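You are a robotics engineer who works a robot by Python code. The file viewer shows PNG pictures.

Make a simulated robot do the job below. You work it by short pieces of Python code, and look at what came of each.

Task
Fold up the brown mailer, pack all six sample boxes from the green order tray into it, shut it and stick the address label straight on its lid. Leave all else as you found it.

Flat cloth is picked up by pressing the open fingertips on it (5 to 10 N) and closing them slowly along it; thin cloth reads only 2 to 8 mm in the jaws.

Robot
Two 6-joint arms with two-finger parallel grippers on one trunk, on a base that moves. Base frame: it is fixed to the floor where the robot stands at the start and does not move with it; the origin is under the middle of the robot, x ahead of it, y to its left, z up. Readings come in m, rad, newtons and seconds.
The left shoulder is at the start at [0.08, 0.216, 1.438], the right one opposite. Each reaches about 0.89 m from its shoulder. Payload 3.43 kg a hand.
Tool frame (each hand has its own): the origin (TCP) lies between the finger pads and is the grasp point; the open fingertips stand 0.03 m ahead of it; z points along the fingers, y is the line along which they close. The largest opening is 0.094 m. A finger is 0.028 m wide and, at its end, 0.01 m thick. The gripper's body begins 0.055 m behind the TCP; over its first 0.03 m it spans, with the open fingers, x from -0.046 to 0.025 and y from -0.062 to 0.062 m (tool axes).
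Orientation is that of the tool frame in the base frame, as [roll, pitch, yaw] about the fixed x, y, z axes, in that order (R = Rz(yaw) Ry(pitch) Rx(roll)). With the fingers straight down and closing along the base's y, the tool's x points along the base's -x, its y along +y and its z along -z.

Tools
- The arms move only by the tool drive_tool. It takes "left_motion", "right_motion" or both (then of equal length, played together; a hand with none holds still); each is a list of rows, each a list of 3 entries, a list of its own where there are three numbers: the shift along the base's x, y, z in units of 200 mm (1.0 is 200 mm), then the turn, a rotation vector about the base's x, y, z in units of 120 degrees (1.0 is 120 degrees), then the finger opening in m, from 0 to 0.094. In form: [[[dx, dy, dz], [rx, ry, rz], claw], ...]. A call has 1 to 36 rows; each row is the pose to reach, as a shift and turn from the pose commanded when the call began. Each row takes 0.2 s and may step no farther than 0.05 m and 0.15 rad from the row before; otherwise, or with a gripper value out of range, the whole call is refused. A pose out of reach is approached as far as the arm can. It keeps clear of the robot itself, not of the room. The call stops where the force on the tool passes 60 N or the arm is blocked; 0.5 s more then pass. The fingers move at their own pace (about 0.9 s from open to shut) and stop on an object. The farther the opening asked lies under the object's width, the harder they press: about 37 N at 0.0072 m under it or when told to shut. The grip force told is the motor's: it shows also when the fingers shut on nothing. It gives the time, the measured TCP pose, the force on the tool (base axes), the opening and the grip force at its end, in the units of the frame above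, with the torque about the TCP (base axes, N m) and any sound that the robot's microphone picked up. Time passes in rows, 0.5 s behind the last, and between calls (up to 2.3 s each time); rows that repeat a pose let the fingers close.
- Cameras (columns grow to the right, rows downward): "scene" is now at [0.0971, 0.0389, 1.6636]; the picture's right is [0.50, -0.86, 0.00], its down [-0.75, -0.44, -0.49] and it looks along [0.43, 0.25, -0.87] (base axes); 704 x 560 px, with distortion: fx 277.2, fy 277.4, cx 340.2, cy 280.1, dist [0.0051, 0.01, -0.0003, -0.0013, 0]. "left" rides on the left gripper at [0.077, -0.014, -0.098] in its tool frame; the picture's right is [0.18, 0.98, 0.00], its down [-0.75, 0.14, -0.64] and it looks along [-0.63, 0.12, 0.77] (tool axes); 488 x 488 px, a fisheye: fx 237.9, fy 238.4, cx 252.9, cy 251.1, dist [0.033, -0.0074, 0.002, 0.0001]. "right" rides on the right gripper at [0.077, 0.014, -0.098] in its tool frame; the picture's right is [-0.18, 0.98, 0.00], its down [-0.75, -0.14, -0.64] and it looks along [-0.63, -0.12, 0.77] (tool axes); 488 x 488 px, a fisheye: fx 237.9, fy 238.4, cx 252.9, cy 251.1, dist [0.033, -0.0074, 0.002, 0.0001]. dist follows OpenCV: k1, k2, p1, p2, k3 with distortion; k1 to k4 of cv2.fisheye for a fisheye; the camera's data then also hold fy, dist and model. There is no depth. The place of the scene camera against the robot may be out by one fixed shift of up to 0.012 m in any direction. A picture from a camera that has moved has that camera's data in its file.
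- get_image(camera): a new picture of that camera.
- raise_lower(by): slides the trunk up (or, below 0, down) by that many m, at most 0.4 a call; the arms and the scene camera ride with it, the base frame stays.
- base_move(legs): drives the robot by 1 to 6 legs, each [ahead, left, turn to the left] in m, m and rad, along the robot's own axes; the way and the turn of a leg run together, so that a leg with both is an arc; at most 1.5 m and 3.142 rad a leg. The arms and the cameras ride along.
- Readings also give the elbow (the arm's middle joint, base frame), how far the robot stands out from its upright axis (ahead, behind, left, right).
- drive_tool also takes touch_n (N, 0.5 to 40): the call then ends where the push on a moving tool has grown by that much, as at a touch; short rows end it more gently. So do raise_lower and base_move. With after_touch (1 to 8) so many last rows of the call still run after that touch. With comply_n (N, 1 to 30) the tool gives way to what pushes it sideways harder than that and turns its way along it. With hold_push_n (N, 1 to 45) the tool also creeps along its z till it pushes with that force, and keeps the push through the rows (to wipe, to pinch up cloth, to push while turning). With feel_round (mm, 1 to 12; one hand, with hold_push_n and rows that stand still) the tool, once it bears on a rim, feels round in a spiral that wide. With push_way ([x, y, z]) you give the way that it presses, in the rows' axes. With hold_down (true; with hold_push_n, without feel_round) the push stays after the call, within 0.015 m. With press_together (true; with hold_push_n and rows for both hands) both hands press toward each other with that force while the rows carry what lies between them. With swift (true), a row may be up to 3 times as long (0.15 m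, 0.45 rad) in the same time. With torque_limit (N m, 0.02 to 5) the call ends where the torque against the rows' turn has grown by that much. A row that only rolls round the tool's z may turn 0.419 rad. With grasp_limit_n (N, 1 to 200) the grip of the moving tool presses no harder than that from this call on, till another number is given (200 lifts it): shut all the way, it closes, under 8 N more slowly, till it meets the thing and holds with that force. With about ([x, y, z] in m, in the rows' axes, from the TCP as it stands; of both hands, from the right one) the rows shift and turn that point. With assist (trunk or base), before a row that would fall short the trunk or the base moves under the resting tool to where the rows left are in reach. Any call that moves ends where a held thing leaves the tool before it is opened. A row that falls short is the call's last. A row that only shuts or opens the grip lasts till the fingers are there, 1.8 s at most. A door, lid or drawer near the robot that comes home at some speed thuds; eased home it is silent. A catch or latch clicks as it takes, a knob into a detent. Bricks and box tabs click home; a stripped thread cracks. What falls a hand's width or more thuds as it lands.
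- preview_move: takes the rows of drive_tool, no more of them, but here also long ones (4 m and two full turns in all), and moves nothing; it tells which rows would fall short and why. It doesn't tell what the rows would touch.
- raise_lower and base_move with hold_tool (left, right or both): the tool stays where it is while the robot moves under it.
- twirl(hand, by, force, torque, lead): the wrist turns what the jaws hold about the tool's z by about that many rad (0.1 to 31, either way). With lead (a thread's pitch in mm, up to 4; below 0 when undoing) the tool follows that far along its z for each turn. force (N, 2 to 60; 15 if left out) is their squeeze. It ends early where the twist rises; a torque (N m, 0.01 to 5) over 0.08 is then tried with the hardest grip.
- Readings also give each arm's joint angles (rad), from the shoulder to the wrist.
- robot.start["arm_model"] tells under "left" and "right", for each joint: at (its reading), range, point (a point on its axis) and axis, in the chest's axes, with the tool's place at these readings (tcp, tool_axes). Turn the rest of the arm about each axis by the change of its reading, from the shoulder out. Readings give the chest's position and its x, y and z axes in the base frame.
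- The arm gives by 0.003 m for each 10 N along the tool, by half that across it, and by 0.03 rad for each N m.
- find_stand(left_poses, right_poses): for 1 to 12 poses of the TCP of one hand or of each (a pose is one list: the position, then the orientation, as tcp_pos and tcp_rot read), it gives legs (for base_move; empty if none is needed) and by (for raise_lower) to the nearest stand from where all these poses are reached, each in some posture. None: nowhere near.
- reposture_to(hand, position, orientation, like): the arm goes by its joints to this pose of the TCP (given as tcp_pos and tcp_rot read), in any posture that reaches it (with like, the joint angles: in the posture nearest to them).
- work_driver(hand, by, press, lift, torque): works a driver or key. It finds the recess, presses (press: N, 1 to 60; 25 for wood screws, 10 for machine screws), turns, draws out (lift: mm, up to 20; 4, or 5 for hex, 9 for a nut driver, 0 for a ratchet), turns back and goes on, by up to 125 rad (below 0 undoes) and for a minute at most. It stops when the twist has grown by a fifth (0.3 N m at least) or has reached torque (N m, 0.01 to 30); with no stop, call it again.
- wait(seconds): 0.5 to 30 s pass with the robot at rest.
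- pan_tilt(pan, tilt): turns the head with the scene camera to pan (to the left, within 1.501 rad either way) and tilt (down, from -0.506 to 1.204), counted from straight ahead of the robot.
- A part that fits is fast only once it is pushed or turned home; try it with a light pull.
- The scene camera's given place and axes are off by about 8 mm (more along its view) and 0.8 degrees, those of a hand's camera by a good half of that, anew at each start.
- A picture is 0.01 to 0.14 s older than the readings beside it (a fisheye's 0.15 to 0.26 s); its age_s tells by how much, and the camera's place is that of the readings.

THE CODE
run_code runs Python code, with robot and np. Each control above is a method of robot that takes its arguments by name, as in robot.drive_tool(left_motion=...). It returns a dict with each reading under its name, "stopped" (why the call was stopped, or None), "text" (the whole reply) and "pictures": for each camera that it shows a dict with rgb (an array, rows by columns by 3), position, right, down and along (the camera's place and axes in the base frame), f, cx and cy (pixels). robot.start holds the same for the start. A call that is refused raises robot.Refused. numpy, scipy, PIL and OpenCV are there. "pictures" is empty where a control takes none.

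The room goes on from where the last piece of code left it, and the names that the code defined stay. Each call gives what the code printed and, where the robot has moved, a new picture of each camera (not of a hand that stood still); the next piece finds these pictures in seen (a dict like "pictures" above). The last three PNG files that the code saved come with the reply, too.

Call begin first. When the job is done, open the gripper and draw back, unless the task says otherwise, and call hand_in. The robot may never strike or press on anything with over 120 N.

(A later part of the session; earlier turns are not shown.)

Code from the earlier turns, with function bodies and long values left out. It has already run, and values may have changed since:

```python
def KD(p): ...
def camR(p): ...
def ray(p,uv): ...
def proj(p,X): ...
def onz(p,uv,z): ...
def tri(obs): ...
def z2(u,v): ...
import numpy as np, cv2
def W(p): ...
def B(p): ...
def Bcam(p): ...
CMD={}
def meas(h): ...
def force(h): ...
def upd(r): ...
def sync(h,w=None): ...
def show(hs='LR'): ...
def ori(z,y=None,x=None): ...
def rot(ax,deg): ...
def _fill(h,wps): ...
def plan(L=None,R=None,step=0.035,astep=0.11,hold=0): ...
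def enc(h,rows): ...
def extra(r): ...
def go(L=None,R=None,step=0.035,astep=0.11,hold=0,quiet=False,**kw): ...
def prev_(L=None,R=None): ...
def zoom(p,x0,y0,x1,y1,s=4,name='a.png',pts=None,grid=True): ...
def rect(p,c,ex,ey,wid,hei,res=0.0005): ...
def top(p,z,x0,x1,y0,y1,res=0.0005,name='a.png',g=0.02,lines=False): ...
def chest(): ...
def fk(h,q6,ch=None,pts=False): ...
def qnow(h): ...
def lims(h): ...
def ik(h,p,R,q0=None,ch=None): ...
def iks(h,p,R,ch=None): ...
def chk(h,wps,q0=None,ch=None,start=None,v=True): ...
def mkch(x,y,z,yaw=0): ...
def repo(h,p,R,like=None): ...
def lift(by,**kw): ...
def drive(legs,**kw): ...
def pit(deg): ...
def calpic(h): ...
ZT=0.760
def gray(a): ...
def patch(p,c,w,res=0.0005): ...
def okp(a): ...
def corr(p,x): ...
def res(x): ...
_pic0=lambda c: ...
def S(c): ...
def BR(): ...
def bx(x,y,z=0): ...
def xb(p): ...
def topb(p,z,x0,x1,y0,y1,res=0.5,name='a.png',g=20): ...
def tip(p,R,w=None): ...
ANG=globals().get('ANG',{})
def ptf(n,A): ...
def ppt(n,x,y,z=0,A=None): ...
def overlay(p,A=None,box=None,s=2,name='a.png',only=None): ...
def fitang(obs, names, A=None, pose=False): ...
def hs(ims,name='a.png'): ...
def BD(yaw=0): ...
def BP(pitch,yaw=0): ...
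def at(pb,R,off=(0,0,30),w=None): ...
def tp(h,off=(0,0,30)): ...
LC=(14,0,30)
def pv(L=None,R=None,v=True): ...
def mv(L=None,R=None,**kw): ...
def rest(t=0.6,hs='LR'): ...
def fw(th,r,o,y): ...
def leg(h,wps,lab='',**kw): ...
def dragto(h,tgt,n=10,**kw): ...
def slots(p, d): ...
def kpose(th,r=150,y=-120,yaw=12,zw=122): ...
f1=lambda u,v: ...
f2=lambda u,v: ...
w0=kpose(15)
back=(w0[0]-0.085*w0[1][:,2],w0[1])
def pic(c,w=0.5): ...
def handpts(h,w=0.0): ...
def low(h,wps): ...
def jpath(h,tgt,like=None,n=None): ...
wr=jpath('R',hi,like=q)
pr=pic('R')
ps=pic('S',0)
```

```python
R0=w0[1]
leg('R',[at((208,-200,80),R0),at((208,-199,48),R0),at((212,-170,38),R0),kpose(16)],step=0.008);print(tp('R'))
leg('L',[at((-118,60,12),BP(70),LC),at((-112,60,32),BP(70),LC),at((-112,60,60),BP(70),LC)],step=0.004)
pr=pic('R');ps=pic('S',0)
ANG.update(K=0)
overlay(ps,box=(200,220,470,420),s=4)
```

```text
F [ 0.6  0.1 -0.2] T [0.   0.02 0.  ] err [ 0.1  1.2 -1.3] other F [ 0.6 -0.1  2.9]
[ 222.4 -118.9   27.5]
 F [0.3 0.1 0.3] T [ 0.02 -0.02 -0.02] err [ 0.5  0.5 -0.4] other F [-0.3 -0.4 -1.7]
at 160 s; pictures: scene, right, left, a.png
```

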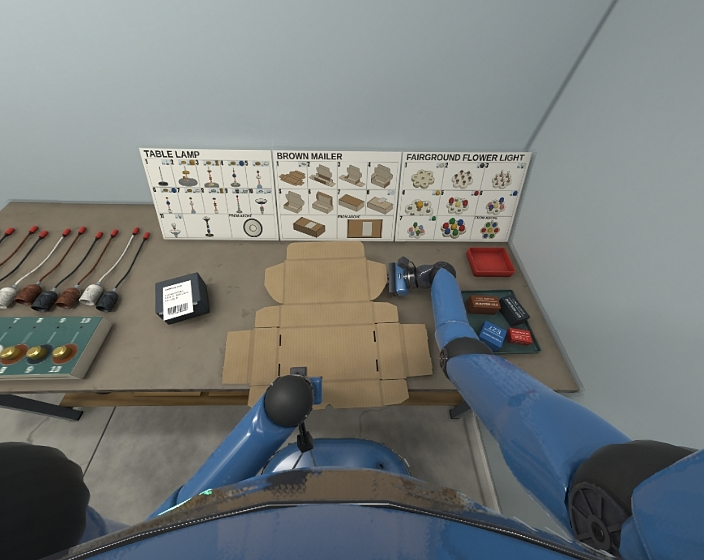

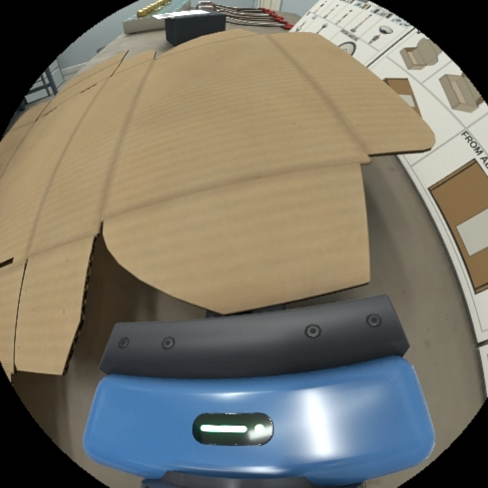

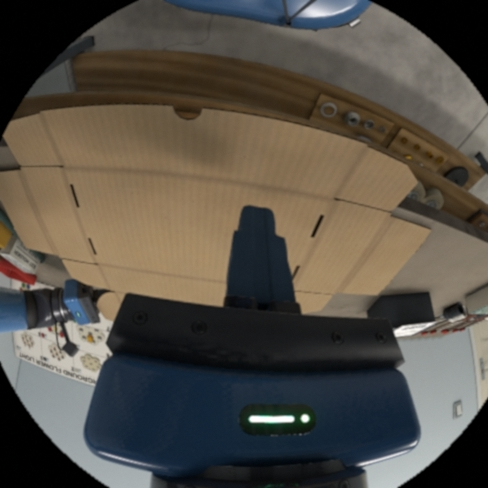

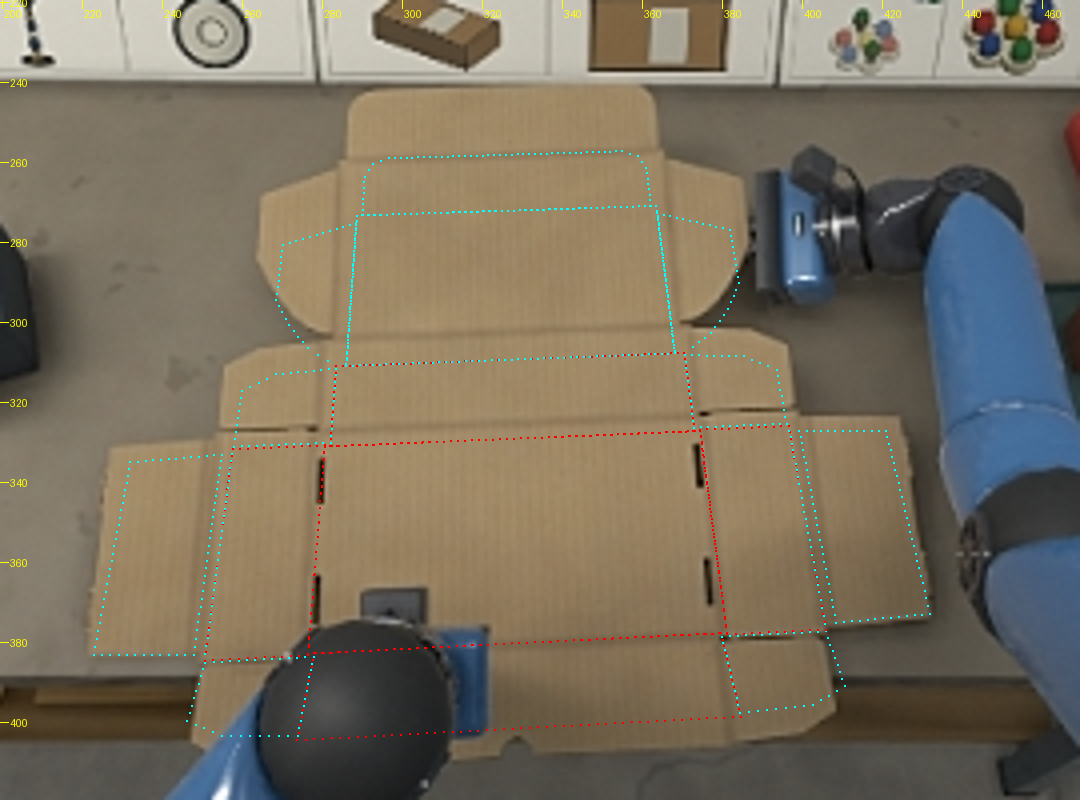

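```python
RH=BP(52,-10)
mv(L=[at((-22,5,60),RH,LC,0.094)],hold=2,quiet=True)
mv(L=[at((-22,5,22),RH,LC)],quiet=True)
leg('L',[at((-20,5,6),RH,LC)],step=0.003);print(tp('L',LC))
go(L=[at((-20,5,-6),RH,LC)],step=0.002,touch_n=6,quiet=True);print(tp('L',LC))
go(L=[(None,)],hold=6,hold_push_n=28,push_way=[0,0,-1],hold_down=True);print(tp('L',LC))
ps=pic('S');ANG.update(F=15,K=22,lid=10)
overlay(ps,box=(200,200,470,420),s=4)
```

```text
F [-0.   0.4  6.5] T [ 0.3  -0.11 -0.02] err [0.5 1.  1.6] other F [ 0.6  0.1 -2.8]
[-19.4   6.2   7.6]
  >> ["stopped in row 5 (left hand): the force on the tool changed by as much as was asked; the commanded pose now lies on the row's line, as far along as the tool got"]
[-19.3   6.9   6.3]
t 166.9 stopped: None 
  L p [ 0.518  -0.0526  0.7946] z [ 0.63 -0.08 -0.77] y [0.12 0.99 0.  ] F [ 0.9  7.4 27. ] T [ 0.17 -0.23 -0.01] w 0.0943 g 0.0 err [0. 0. 0.] q [-0.82 -0.33  2.07 -0.44 -1.22  0.73]
[-19.5   5.5   2.5]
at 167 s; pictures: scene, left, a.png
```

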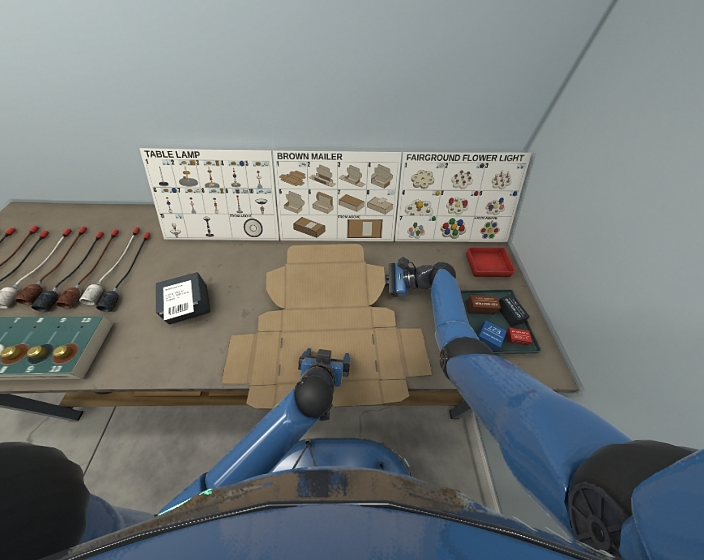

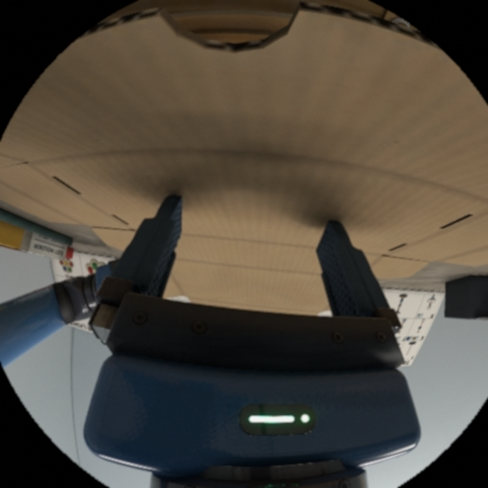

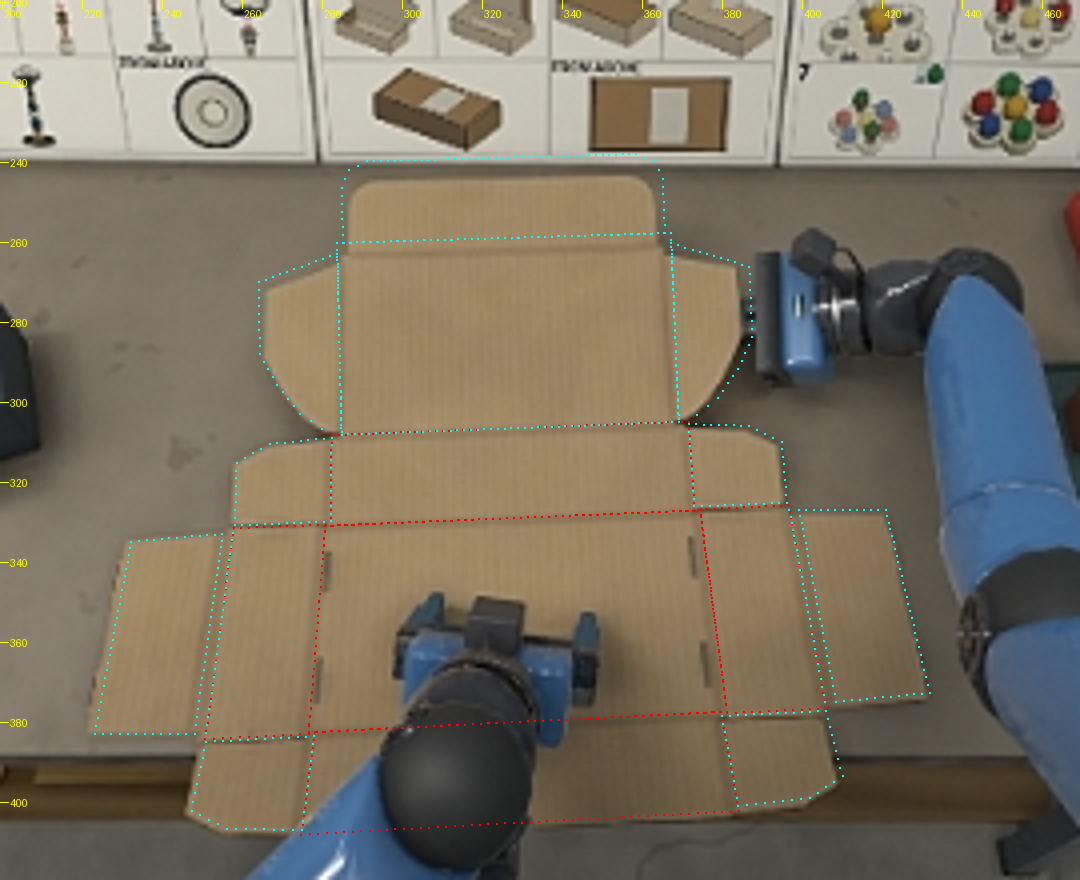

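```python
for ths in [(20,25,30),(36,42,48),(55,62,69,76)]:
    leg('R',[kpose(t,r=148,y=-118) for t in ths],ths[-1],step=0.008)
pr=pic('R');ps=pic('S',0);ANG.update(K=70,lid=10,Dr=15)
hs([overlay(ps,box=(200,200,470,420),s=3,name=None),overlay(pr,box=(0,0,488,400),s=1.65,name=None)])
```

```text
30 F [ 0.8 -0.9 -2.9] T [ 0.01 -0.04  0.03] err [-2.2  0.1 -0.6] other F [ 1.3  6.1 27.7]
48 F [ 2.1 -1.3 -0.8] T [-0.03 -0.01  0.01] err [-0.6  1.8 -0.9] other F [ 0.3  6.6 27.2]
76 F [ 2.1 -1.3 -0.3] T [-0.01 -0.03  0.04] err [-2.1  0.2 -0.9] other F [ 0.5  5.9 27.2]
at 175 s; pictures: scene, right, a.png
```

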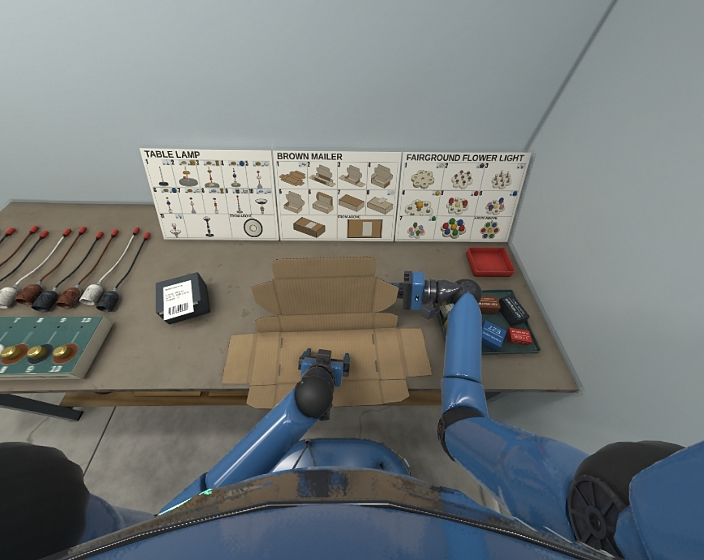

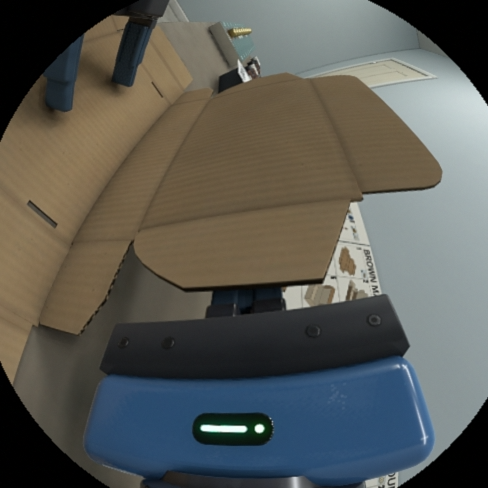

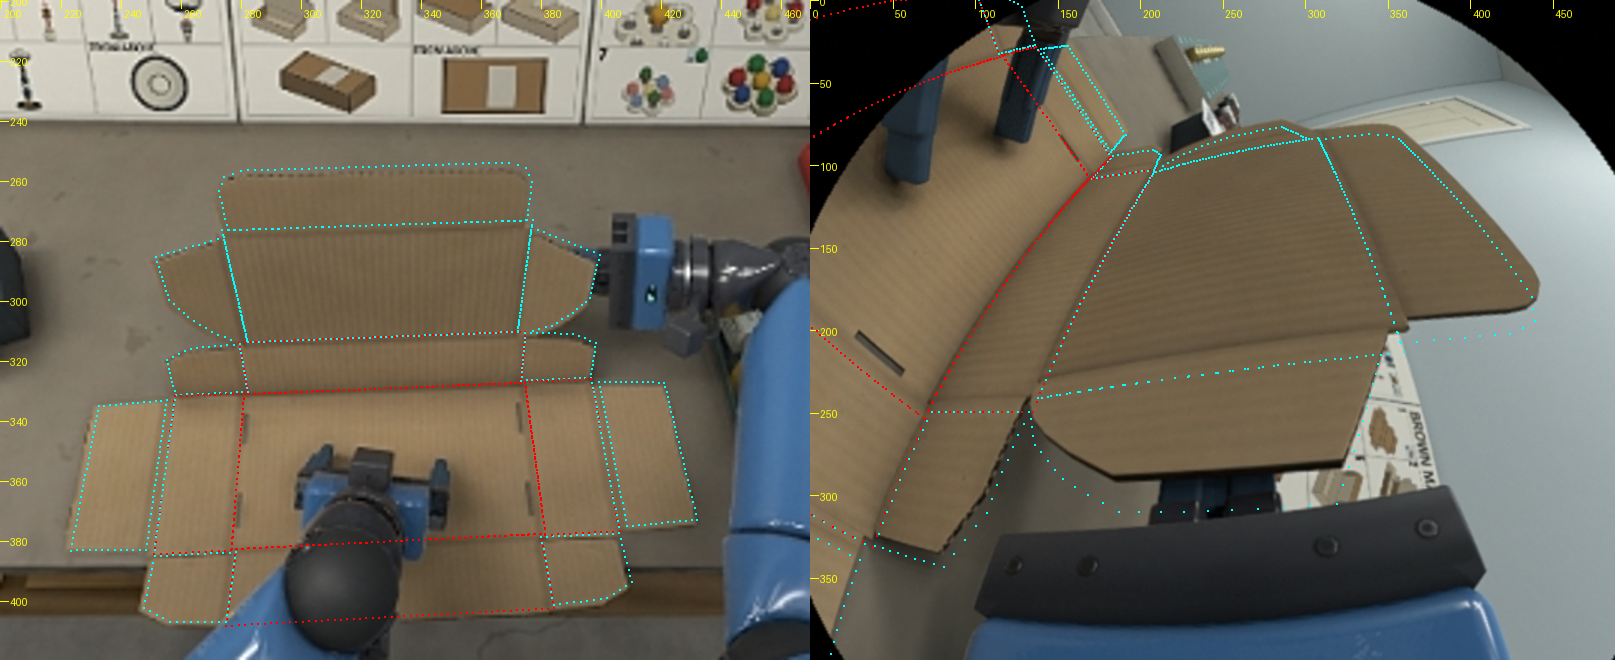

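```python
fitang([(pr,'Ker',(123,-205),(80,333)),(pr,'Ker',(77,-205),(39,325)),(pr,'lid',(286,-127.5),(362,198)),(pr,'Dr',(258,-187),(322,279)),(pr,'Dr',(204,-187),(186,288)),(pr,'lid',(286,127.5),(312,80)),(ps,'lid',(286,127.5),(273.5,277))]+slots(pr,dict(rb=((28,202),(56,225.5))))+[(ps,'base',(39,132),(281,342)),(ps,'base',(-39,132),(278.6,369)),(ps,'base',(-39,-132),(375.5,365))],['K','lid','Dr'],pose=True)
def kpose2(th,r=148,y=-118,yaw=6,pt=12):
    a=np.radians(th);n=np.array([-np.sin(a),0,np.cos(a)]);c=np.array([74+r*np.cos(a),y,1+r*np.sin(a)])-14*n;pt=np.radians(pt)
    return at(c,BR()@ori(rot('z',-yaw)@np.array([0,np.cos(pt),-np.sin(pt)]),x=n))
wp=[kpose2(t) for t in (84,92,100,107,114,120)]
pv(R=wp+[kpose2(126),kpose2(132)])
leg('R',wp[:3],100,step=0.008);leg('R',wp[3:],120,step=0.008)
pr=pic('R');ps=pic('S',0);ANG.update(K=113)
hs([overlay(ps,box=(200,200,470,420),s=3,name=None),overlay(pr,box=(0,0,488,400),s=1.65,name=None)])
```

```text
{'K': np.float64(75.2), 'lid': np.float64(4.4), 'Dr': np.float64(17.3)} BOX [ 0.546  -0.0524  2.5328] res [-1.6 -0.7  2.3 -2.3 -2.9  1.8 -1.9  1.5 -3.5  0.3 -4.7 -0.7 -2.5  0.3  1.9  1.1  1.8  1.2 -0.6 -0.1 -0.4  0.  -0.6 -0.4]
  preview: every row is in reach
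100 F [1.8 0.4 1.3] T [ 0.02  0.01 -0.02] err [-2.2  1.1 -0.7] other F [ 1.7  5.3 27.2]
120 F [1.8 0.8 1.5] T [ 0.    0.01 -0.06] err [-3.  -0.7 -0.3] other F [ 0.8  6.1 26.9]
at 180 s; pictures: scene, right, a.png
```

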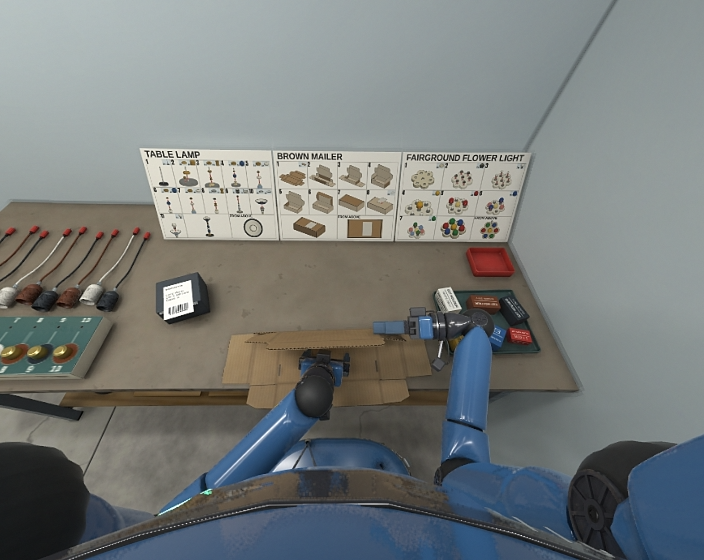

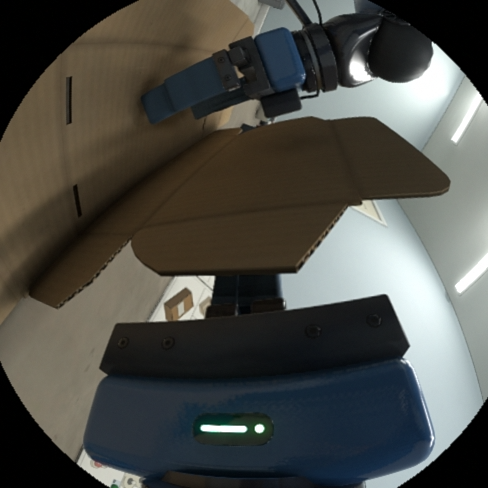

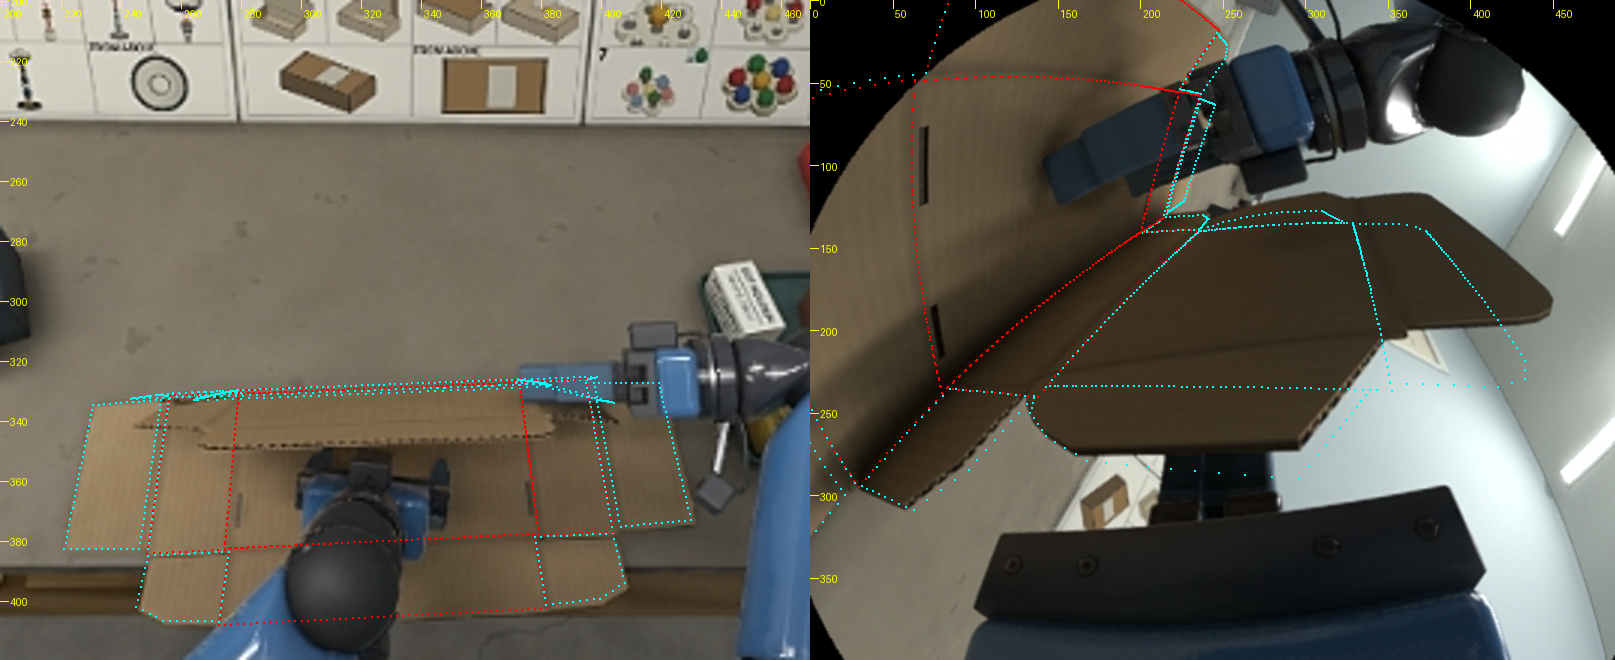

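```python
fitang([(pr,'Ker',(123,-205),(58,307)),(pr,'Ker',(77,-205),(29,293)),(pr,'lid',(286,-127.5),(361,203)),(pr,'K',(141,-135),(131,240)),(pr,'Dr',(258,-187),(296,272)),(pr,'Dr',(204,-187),(160,274)),(pr,'lid',(286,127.5),(325,120))],['K','lid','Dr'])
leg('R',[kpose2(t) for t in (112,104,96,88,80,72,65)],65,step=0.01)
pr=pic('R');ps=pic('S',0);ANG.update(K=88,lid=0,Dr=5)
hs([overlay(ps,box=(200,200,470,420),s=3,name=None),overlay(pr,box=(0,0,488,400),s=1.65,name=None)])
```

```text
{'K': np.float64(117.3), 'lid': np.float64(6.5), 'Dr': np.float64(9.8)} BOX [ 0.546  -0.0524  2.5328] res [ 0.9 -2.   1.7  0.8 -6.3  1.2  3.9 -5.6 -6.3  0.6 -0.6  0.8  2.5  0.8]
65 F [ 0.3 -0.5  0.5] T [-0.01 -0.02  0.01] err [-1.3 -0.3 -1.3] other F [ 0.6  5.3 26.4]
at 186 s; pictures: scene, right, a.png
```

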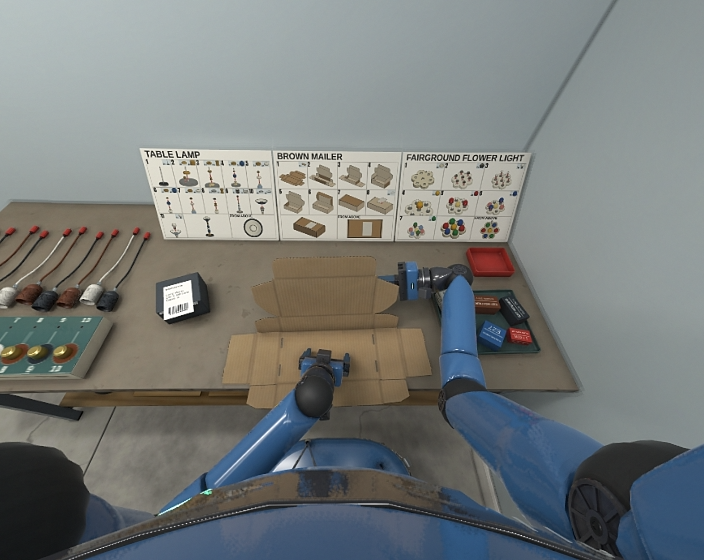

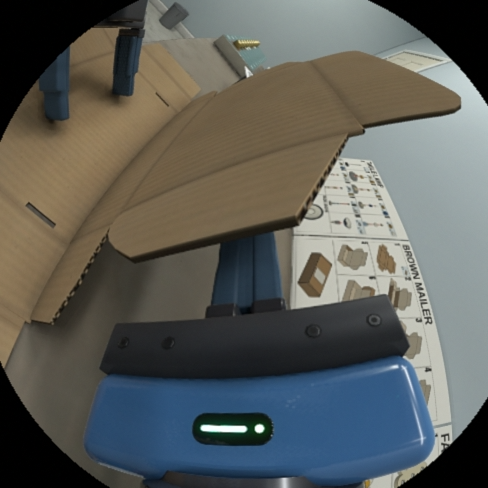

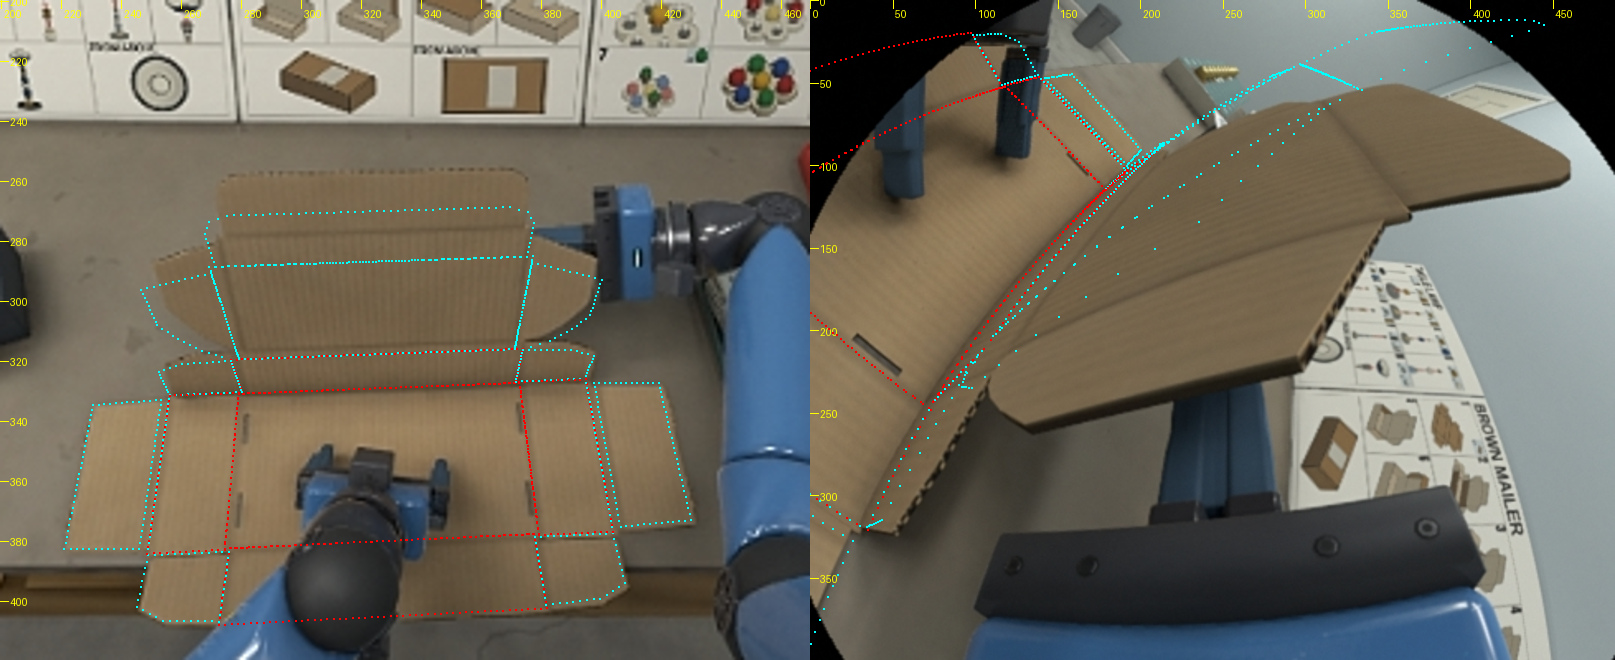

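```python
def kfit(pr):
    pass
fitang([(pr,'Ker',(123,-205),(52,323)),(pr,'Ker',(77,-205),(31,321)),(pr,'lid',(286,-127.5),(363,131)),(pr,'K',(141,-135),(108,236)),(pr,'Dr',(258,-187),(298,222)),(pr,'Dr',(204,-187),(133,260)),(ps,'lid',(286,127.5),(273.5,279)),(ps,'lid',(286,-127.5),(375.5,275))],['K','lid','Dr'])
def hold(h,pb,R,off=(0,0,30),w=None,n=28,pre=8,lift=25):
    pb=np.array(pb,float)
    mv(**{h:[at(pb+[0,0,lift],R,off,w)]},hold=1,quiet=True);go(**{h:[at(pb+[0,0,pre],R,off)]},quiet=True)
    go(**{h:[at(pb+[0,0,-8],R,off)]},step=0.003,touch_n=4,quiet=True)
    go(**{h:[(None,)]},hold=5,hold_push_n=n,push_way=[0,0,-1],hold_down=True,quiet=True);print('hold',h,tp(h,off),force(h).round(1))
def up(h,dz=0.03,**kw): go(**{h:[(CMD[h][0]+[0,0,dz],)]},quiet=True,**kw)
up('L',0.015);hold('L',(-45,5,2),BP(50,-5),LC,lift=15)
leg('R',[kpose2(t) for t in (76,88,100,110,120)],120,step=0.012)
leg('R',[kpose2(t) for t in (127,134)],134,step=0.008)
p1=pic('R')
leg('R',[kpose2(t) for t in (125,112,100,88,78,70)],70,step=0.012)
pr=pic('R');ps=pic('S',0);ANG.update(K=88,lid=0,Dr=0)
hs([zoom(p1,0,0,488,400,1.3,None),overlay(ps,box=(230,240,430,400),s=3,name=None),overlay(pr,box=(0,0,488,400),s=1.3,name=None)])
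```

```text
{'K': np.float64(78.6), 'lid': np.float64(0.0), 'Dr': np.float64(10.8)} BOX [ 0.546  -0.0524  2.5328] res [  2.9  -1.5   3.8  -1.8  -2.5   1.    9.4 -13.8  -2.3  -0.5   2.3   0.1  -2.5  -1.4  -0.3  -0.6]
  >> ["stopped in row 2 (left hand): the force on the tool changed by as much as was asked; the commanded pose now lies on the row's line, as far along as the tool got"]
hold L [-45.6   5.3   2.6] [ 0.5  2.3 27.9]
120 F [ 1.3 -0.   0.8] T [ 0.03  0.02 -0.06] err [-1.   0.2 -2. ] other F [-0.2  2.8 28.6]
134 F [0.4 0.4 1.3] T [ 0.01 -0.05 -0.06] err [-1.1  0.6 -0.9] other F [ 0.6  3.6 27.6]
70 F [ 0.9 -0.4  0.5] T [-0.01  0.02  0.  ] err [-1.2 -0.  -1.3] other F [ 0.2  2.8 28.4]
at 202 s; pictures: scene, right, left, a.png
```

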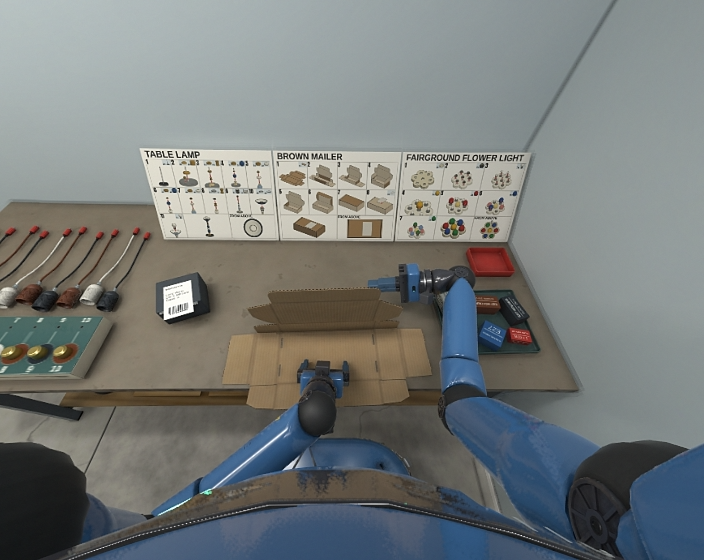

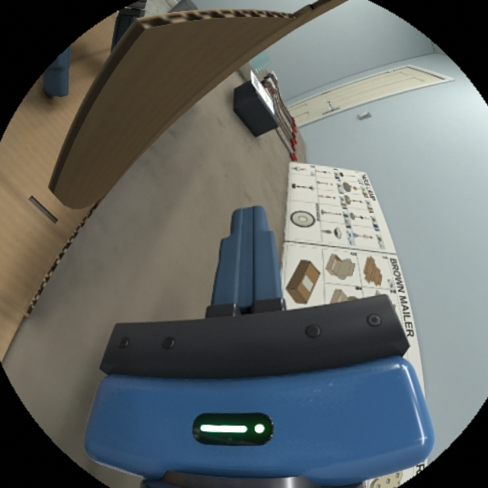

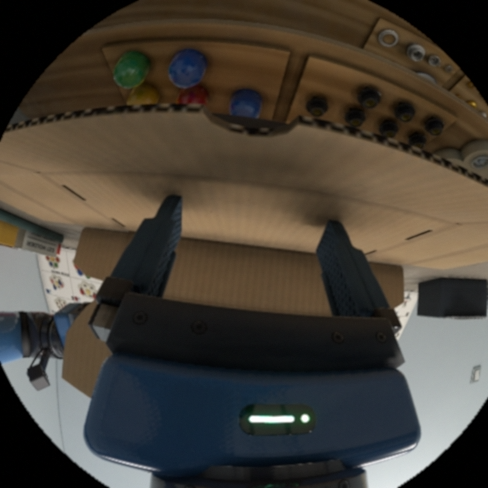

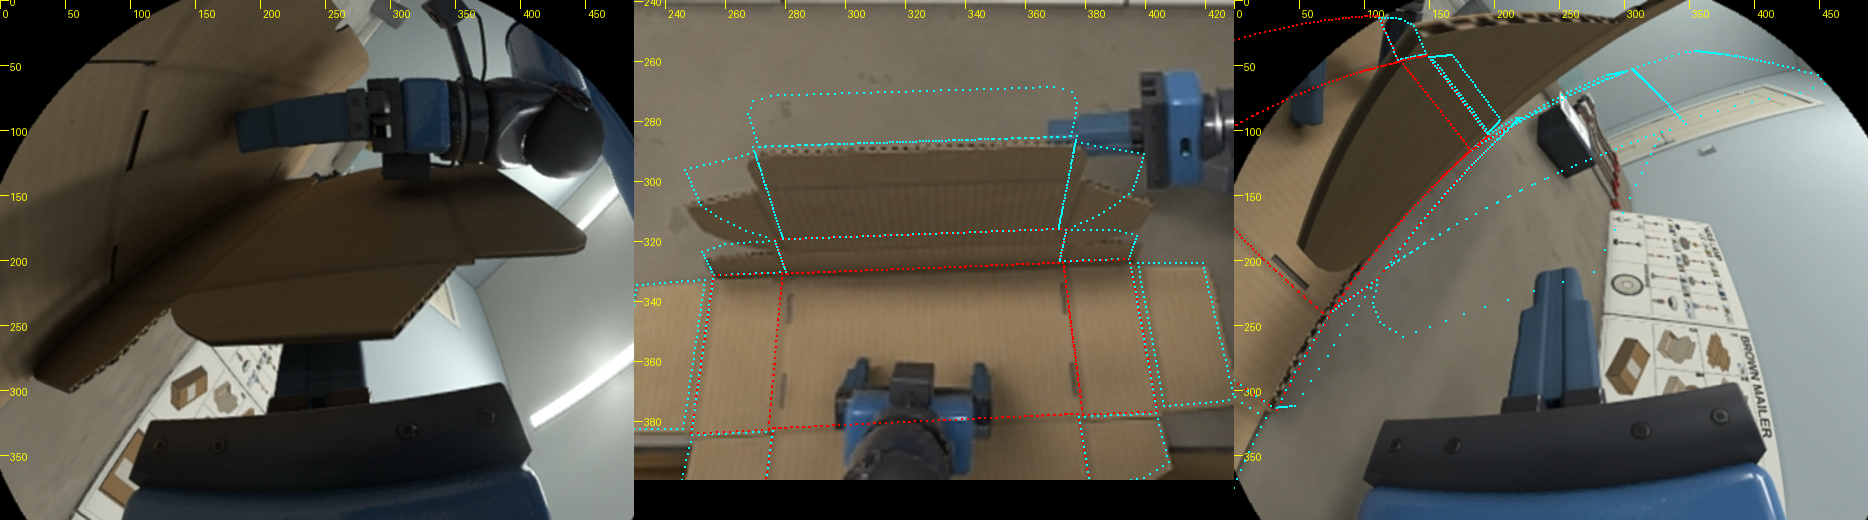

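```python
fitang([(ps,'lid',(286,127.5),(267.5,301.5)),(ps,'lid',(286,-127.5),(381,298)),(ps,'K',(141,-135),(375,318.5)),(ps,'K',(141,135),(275,322)),(ps,'Dr',(258,-187),(402,307)),(ps,'Dl',(258,187),(247.5,309)),(pr,'Dr',(204,-187),(49,189)),(pr,'Dr',(258,-187),(139,17))],['K','lid','Dr','Dl'])
def strad(th,sx=78,sz=50,y=-116,yaw=6,pt=11,w=0.094):
    a=np.radians(th);n=np.array([-np.sin(a),0,np.cos(a)]);pt=np.radians(pt)
    R=ori(rot('z',-yaw)@np.array([0,np.cos(pt),-np.sin(pt)]),x=n)
    return at((sx,y,sz),BR()@R,(14,-52,30),w)
o1=kpose2(70,y=-215)
wp=[o1,strad(95,y=-222,sz=75),strad(128,y=-222,sz=62)]
X=low('R',wp);print(X.min(0),X.max(0), X[X[:,1]<-0.39][:,2].min())
pv(R=wp+[strad(128,sz=52),strad(90),strad(46)],v=True)
```

```text
{'K': np.float64(96.1), 'lid': np.float64(0.7), 'Dr': np.float64(18.1), 'Dl': np.float64(7.2)} BOX [ 0.546  -0.0524  2.5328] res [ 0.4 -1.2 -2.3 -1.6 -0.9  0.3  1.2  0.5 -0.5  0.7 -2.8  0.  -0.7 -7.6 -5.1  9.9]
[ 0.5025 -0.5345  0.8166] [ 0.7519 -0.1797  0.9932] 0.8333874221429747
  preview: every row is in reach
at 202 s; pictures: scene
```

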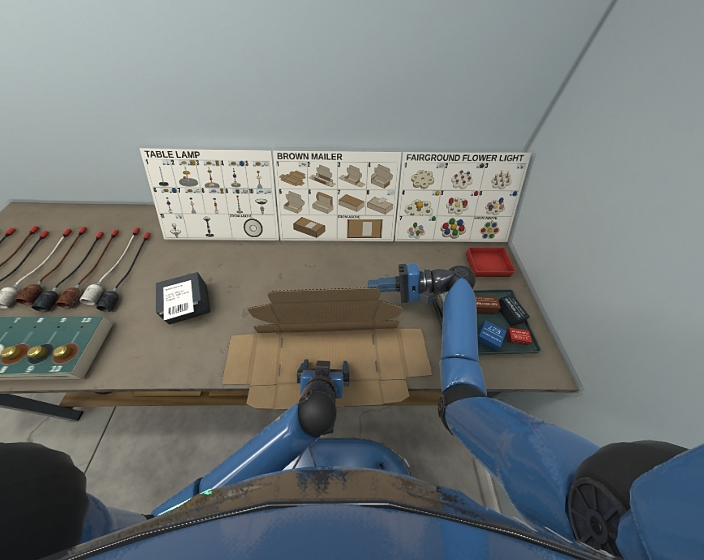

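```python
go(R=wp[:1],quiet=True);go(R=[strad(95,y=-222,sz=75),strad(132,y=-222,sz=62,sx=82)],quiet=True,step=0.02)
print(tp('R',(14,-52,30)),tp('R',(-14,47,30)),ppt('Dr',230,-187),ppt('lid',175,-127),ppt('Ker',120,-205))
pr=pic('R');overlay(pr,box=(0,0,488,400),s=2,only=['Dr','lid','Ker','K'])
```

```text
[  81.1 -220.6   61.5] [  36.9 -198.5  151.8] [  38.076  -184.0537  153.8301] [  62.9099 -127.      101.3877] [  69.1324 -205.       46.7417]
at 206 s; pictures: scene, right, a.png
```

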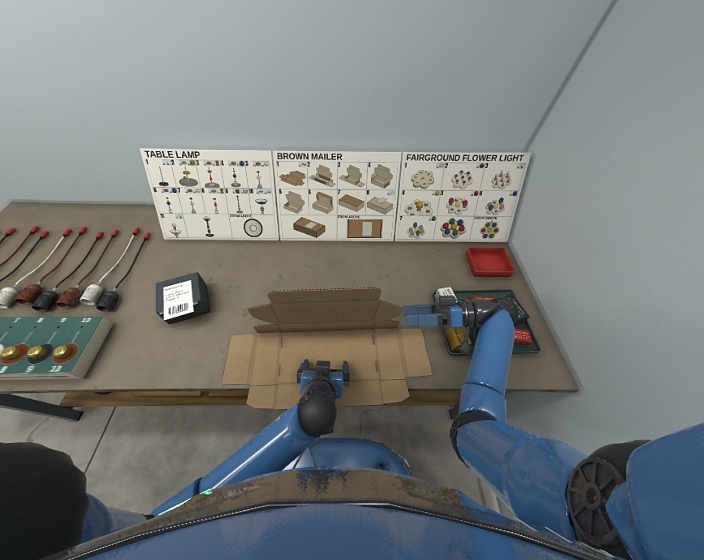

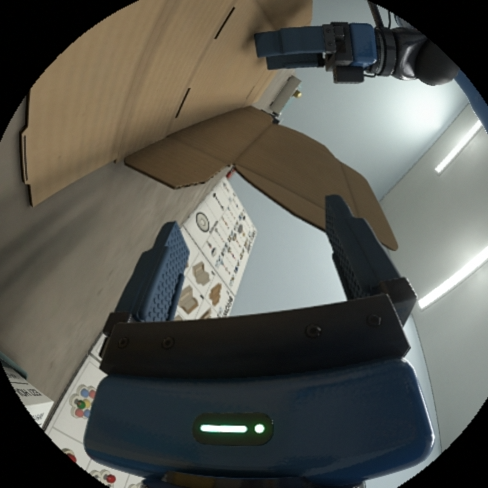

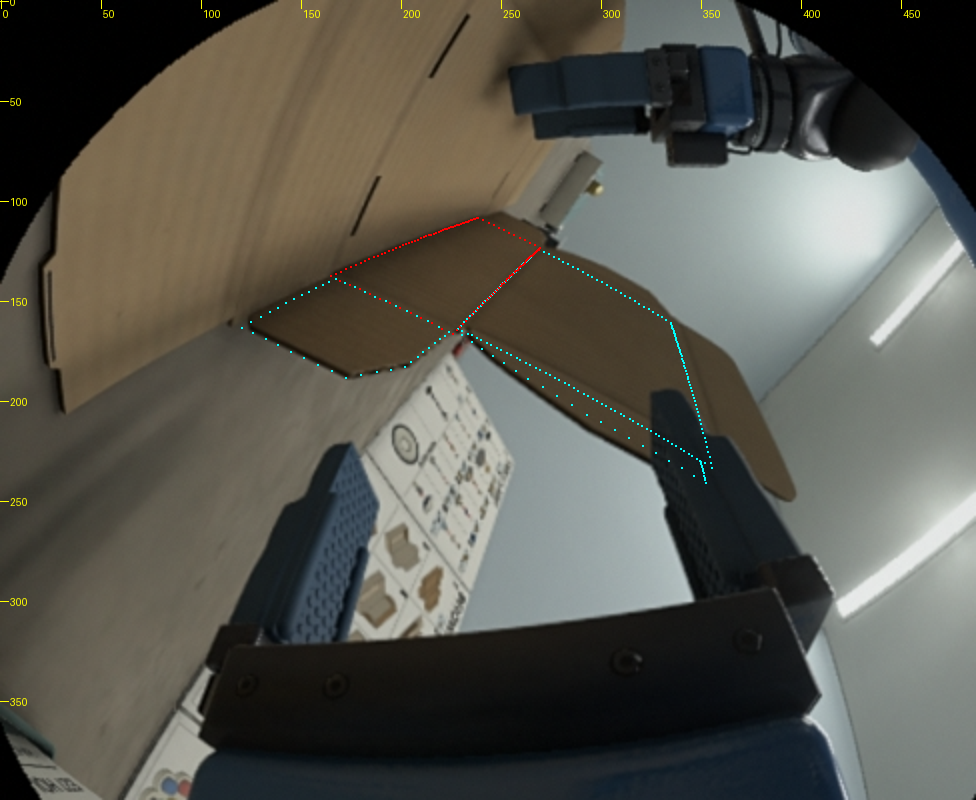

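```python
leg('R',[strad(137,y=-215,sz=58,sx=80),strad(137,y=-180,sz=54,sx=80),strad(132,y=-118,sz=50,sx=80)],'in',step=0.008)
for ths in [(120,108,96),(86,76,66),(58,50)]:
    leg('R',[strad(t,sx=80,y=-118) for t in ths],ths[-1],step=0.008,astep=0.06)
pr=pic('R');ps=pic('S',0);ANG.update(K=85,lid=-55,Dr=8,Dl=0)
hs([overlay(ps,box=(200,220,470,420),s=3,name=None),overlay(pr,box=(0,0,488,400),s=1.65,name=None,only=['Dr','lid','Ker','K'])])
```

```text
in F [-0.1 -5.7  4.1] T [ 0.11 -0.02  0.01] err [-0.3 -1.2 -0.5] other F [ 0.8  3.8 28.7]
96 F [ 3.8 -3.7 -1.9] T [ 0.22 -0.39 -0.02] err [-0.3 -1.7 -2.3] other F [-0.2  4.4 29.2]
66 F [ 7.9 -4.6 -4.3] T [-0.3  -0.86  0.38] err [ 0.6 -0.4 -2.5] other F [-3.7  3.9 29.4]
50 F [ 6.6 -5.6 -4.4] T [-0.23 -0.87  0.38] err [ 1.  -1.1 -1.3] other F [-4.6  4.8 29.7]
at 217 s; pictures: scene, right, a.png
```

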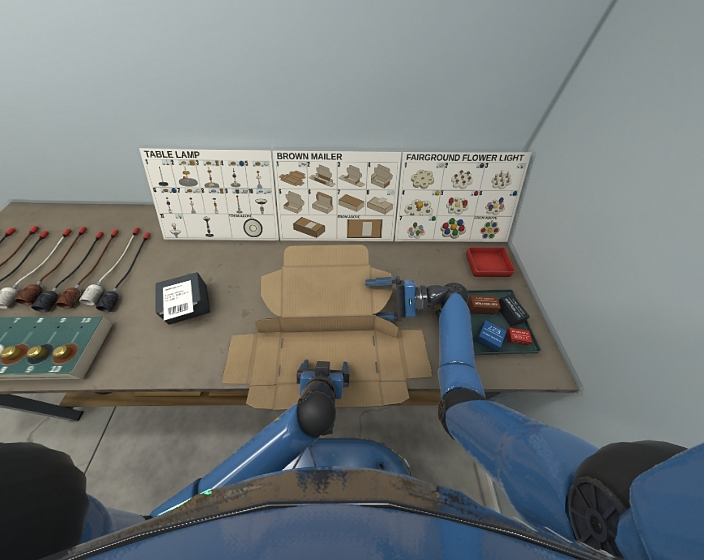

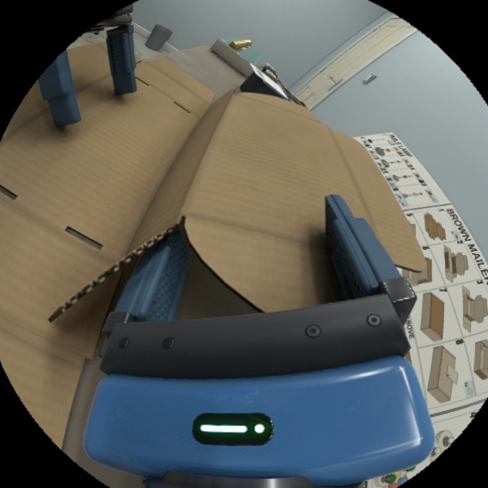

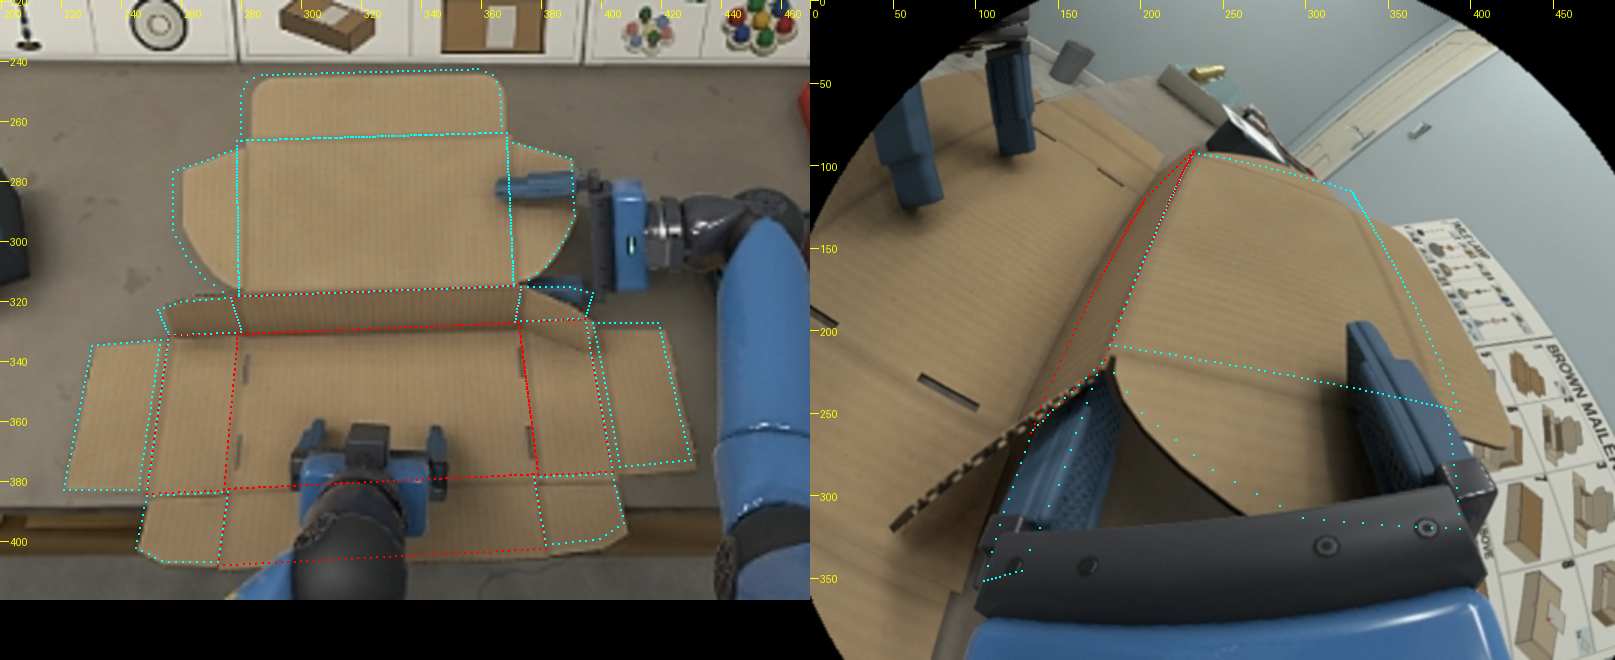

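```python
leg('R',[strad(t,sx=x,y=-120) for t,x in ((60,81),(72,84),(84,88),(98,92))],98,step=0.008,astep=0.06)
leg('R',[strad(100,sx=92,y=-222,sz=62)],'out',step=0.01)
go(R=[strad(95,sx=60,y=-250,sz=75)],quiet=True)
pr=pic('R');ps=pic('S',0);ANG.update(K=88,lid=-25,Dr=8,Dl=0,Ker=10)
hs([overlay(ps,box=(200,220,470,420),s=3,name=None),overlay(pr,box=(0,0,488,400),s=1.65,name=None,only=['Dr','lid','Ker','K','base'])])
```

```text
98 F [-0.9 -0.2  0.3] T [-0.03  0.   -0.03] err [-1.3 -0.4 -2.1] other F [-2.5  2.8 28.3]
out F [-0.4  0.9  0.7] T [-0.   -0.02  0.01] err [-1.  -0.4  0.6] other F [-2.5  3.7 28. ]
  >> ['right hand out of reach, approached as far as the arm can: row 2 (row 2: joint 5 at its end (1 is at the shoulder); short by 0.012 m and 0.017 rad)']
t 224.9 stopped: None 
  R p [ 0.6306 -0.3111  0.8882] z [ 0.07  0.98 -0.19] y [-0.12  0.2   0.97] F [-0.5  0.1 -0.4] T [ 0.02 -0.03  0.  ] w 0.0938 g 0.0 err [0. 0. 0.] q [ 0.51  0.25  1.37  1.38 -2.01 -0.17]
Traceback (most recent call last):
  File "code47", line 4, in <module>
    go(R=[strad(95,sx=60,y=-250,sz=75)],quiet=True)
    ~~^^^^^^^^^^^^^^^^^^^^^^^^^^^^^^^^^^^^^^^^^^^^^
RuntimeError: out of reach
at 225 s; pictures: scene, right
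```

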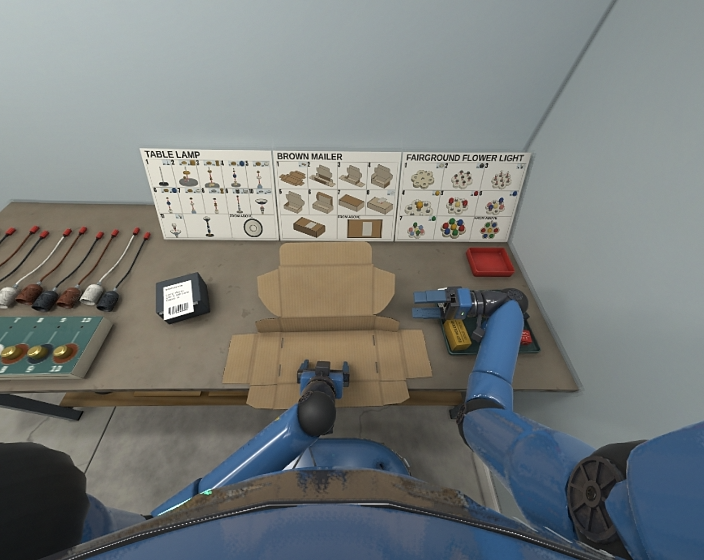

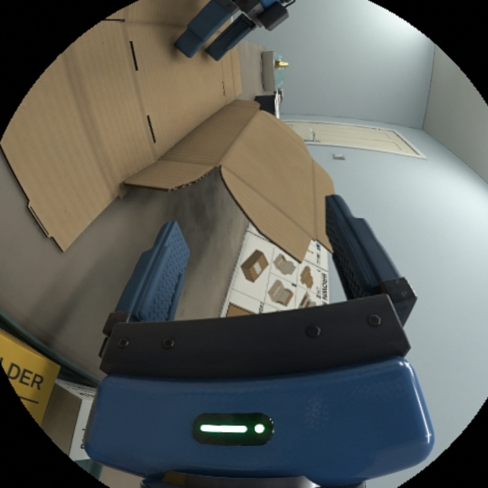

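```python
pr=S('R');ps=S('S');ANG.update(K=88,lid=-25,Dr=8,Dl=0,Ker=10)
fitang(slots(pr,dict(rf=((131,41),(135.5,70)),rb=((148.5,115),(154.5,142))))+[(pr,'K',(141,-135),(219,166)),(pr,'K',(141,135),(259,108)),(pr,'Ker',(77,-205),(121,184)),(pr,'Ker',(123,-205),(169,191)),(pr,'Dr',(258,-187),(306,261)),(pr,'Dr',(204,-187),(254,227)),(ps,'base',(39,132),(281.3,342.3)),(ps,'base',(-39,132),(278.8,370)),(ps,'base',(-39,-132),(376.3,366.5)),(ps,'lid',(286,127.5),(278,266.5)),(ps,'lid',(286,-127.5),(372,264))],['K','lid','Dr','Ker'],pose=True)
hs([overlay(ps,box=(200,220,470,420),s=3,name=None),overlay(pr,box=(0,0,400,300),s=2,name=None,only=['Dr','lid','Ker','K','base'])])
```

```text
{'K': np.float64(81.0), 'lid': np.float64(-28.7), 'Dr': np.float64(-0.8), 'Ker': np.float64(7.9)} BOX [ 0.5421 -0.0536  1.6965] res [-0.4 -0.1  1.1  0.2 -1.4 -0.4 -0.2 -0.3 -3.  -1.  -0.9  0.9  0.7  0.9 -0.7 -0.9 -2.4 -1.9  4.4  3.2 -0.3  0.1 -0.5 -0.4 -1.   0.1 -1.7  0.1  0.9
  0.8]
at 225 s; pictures: a.png
```

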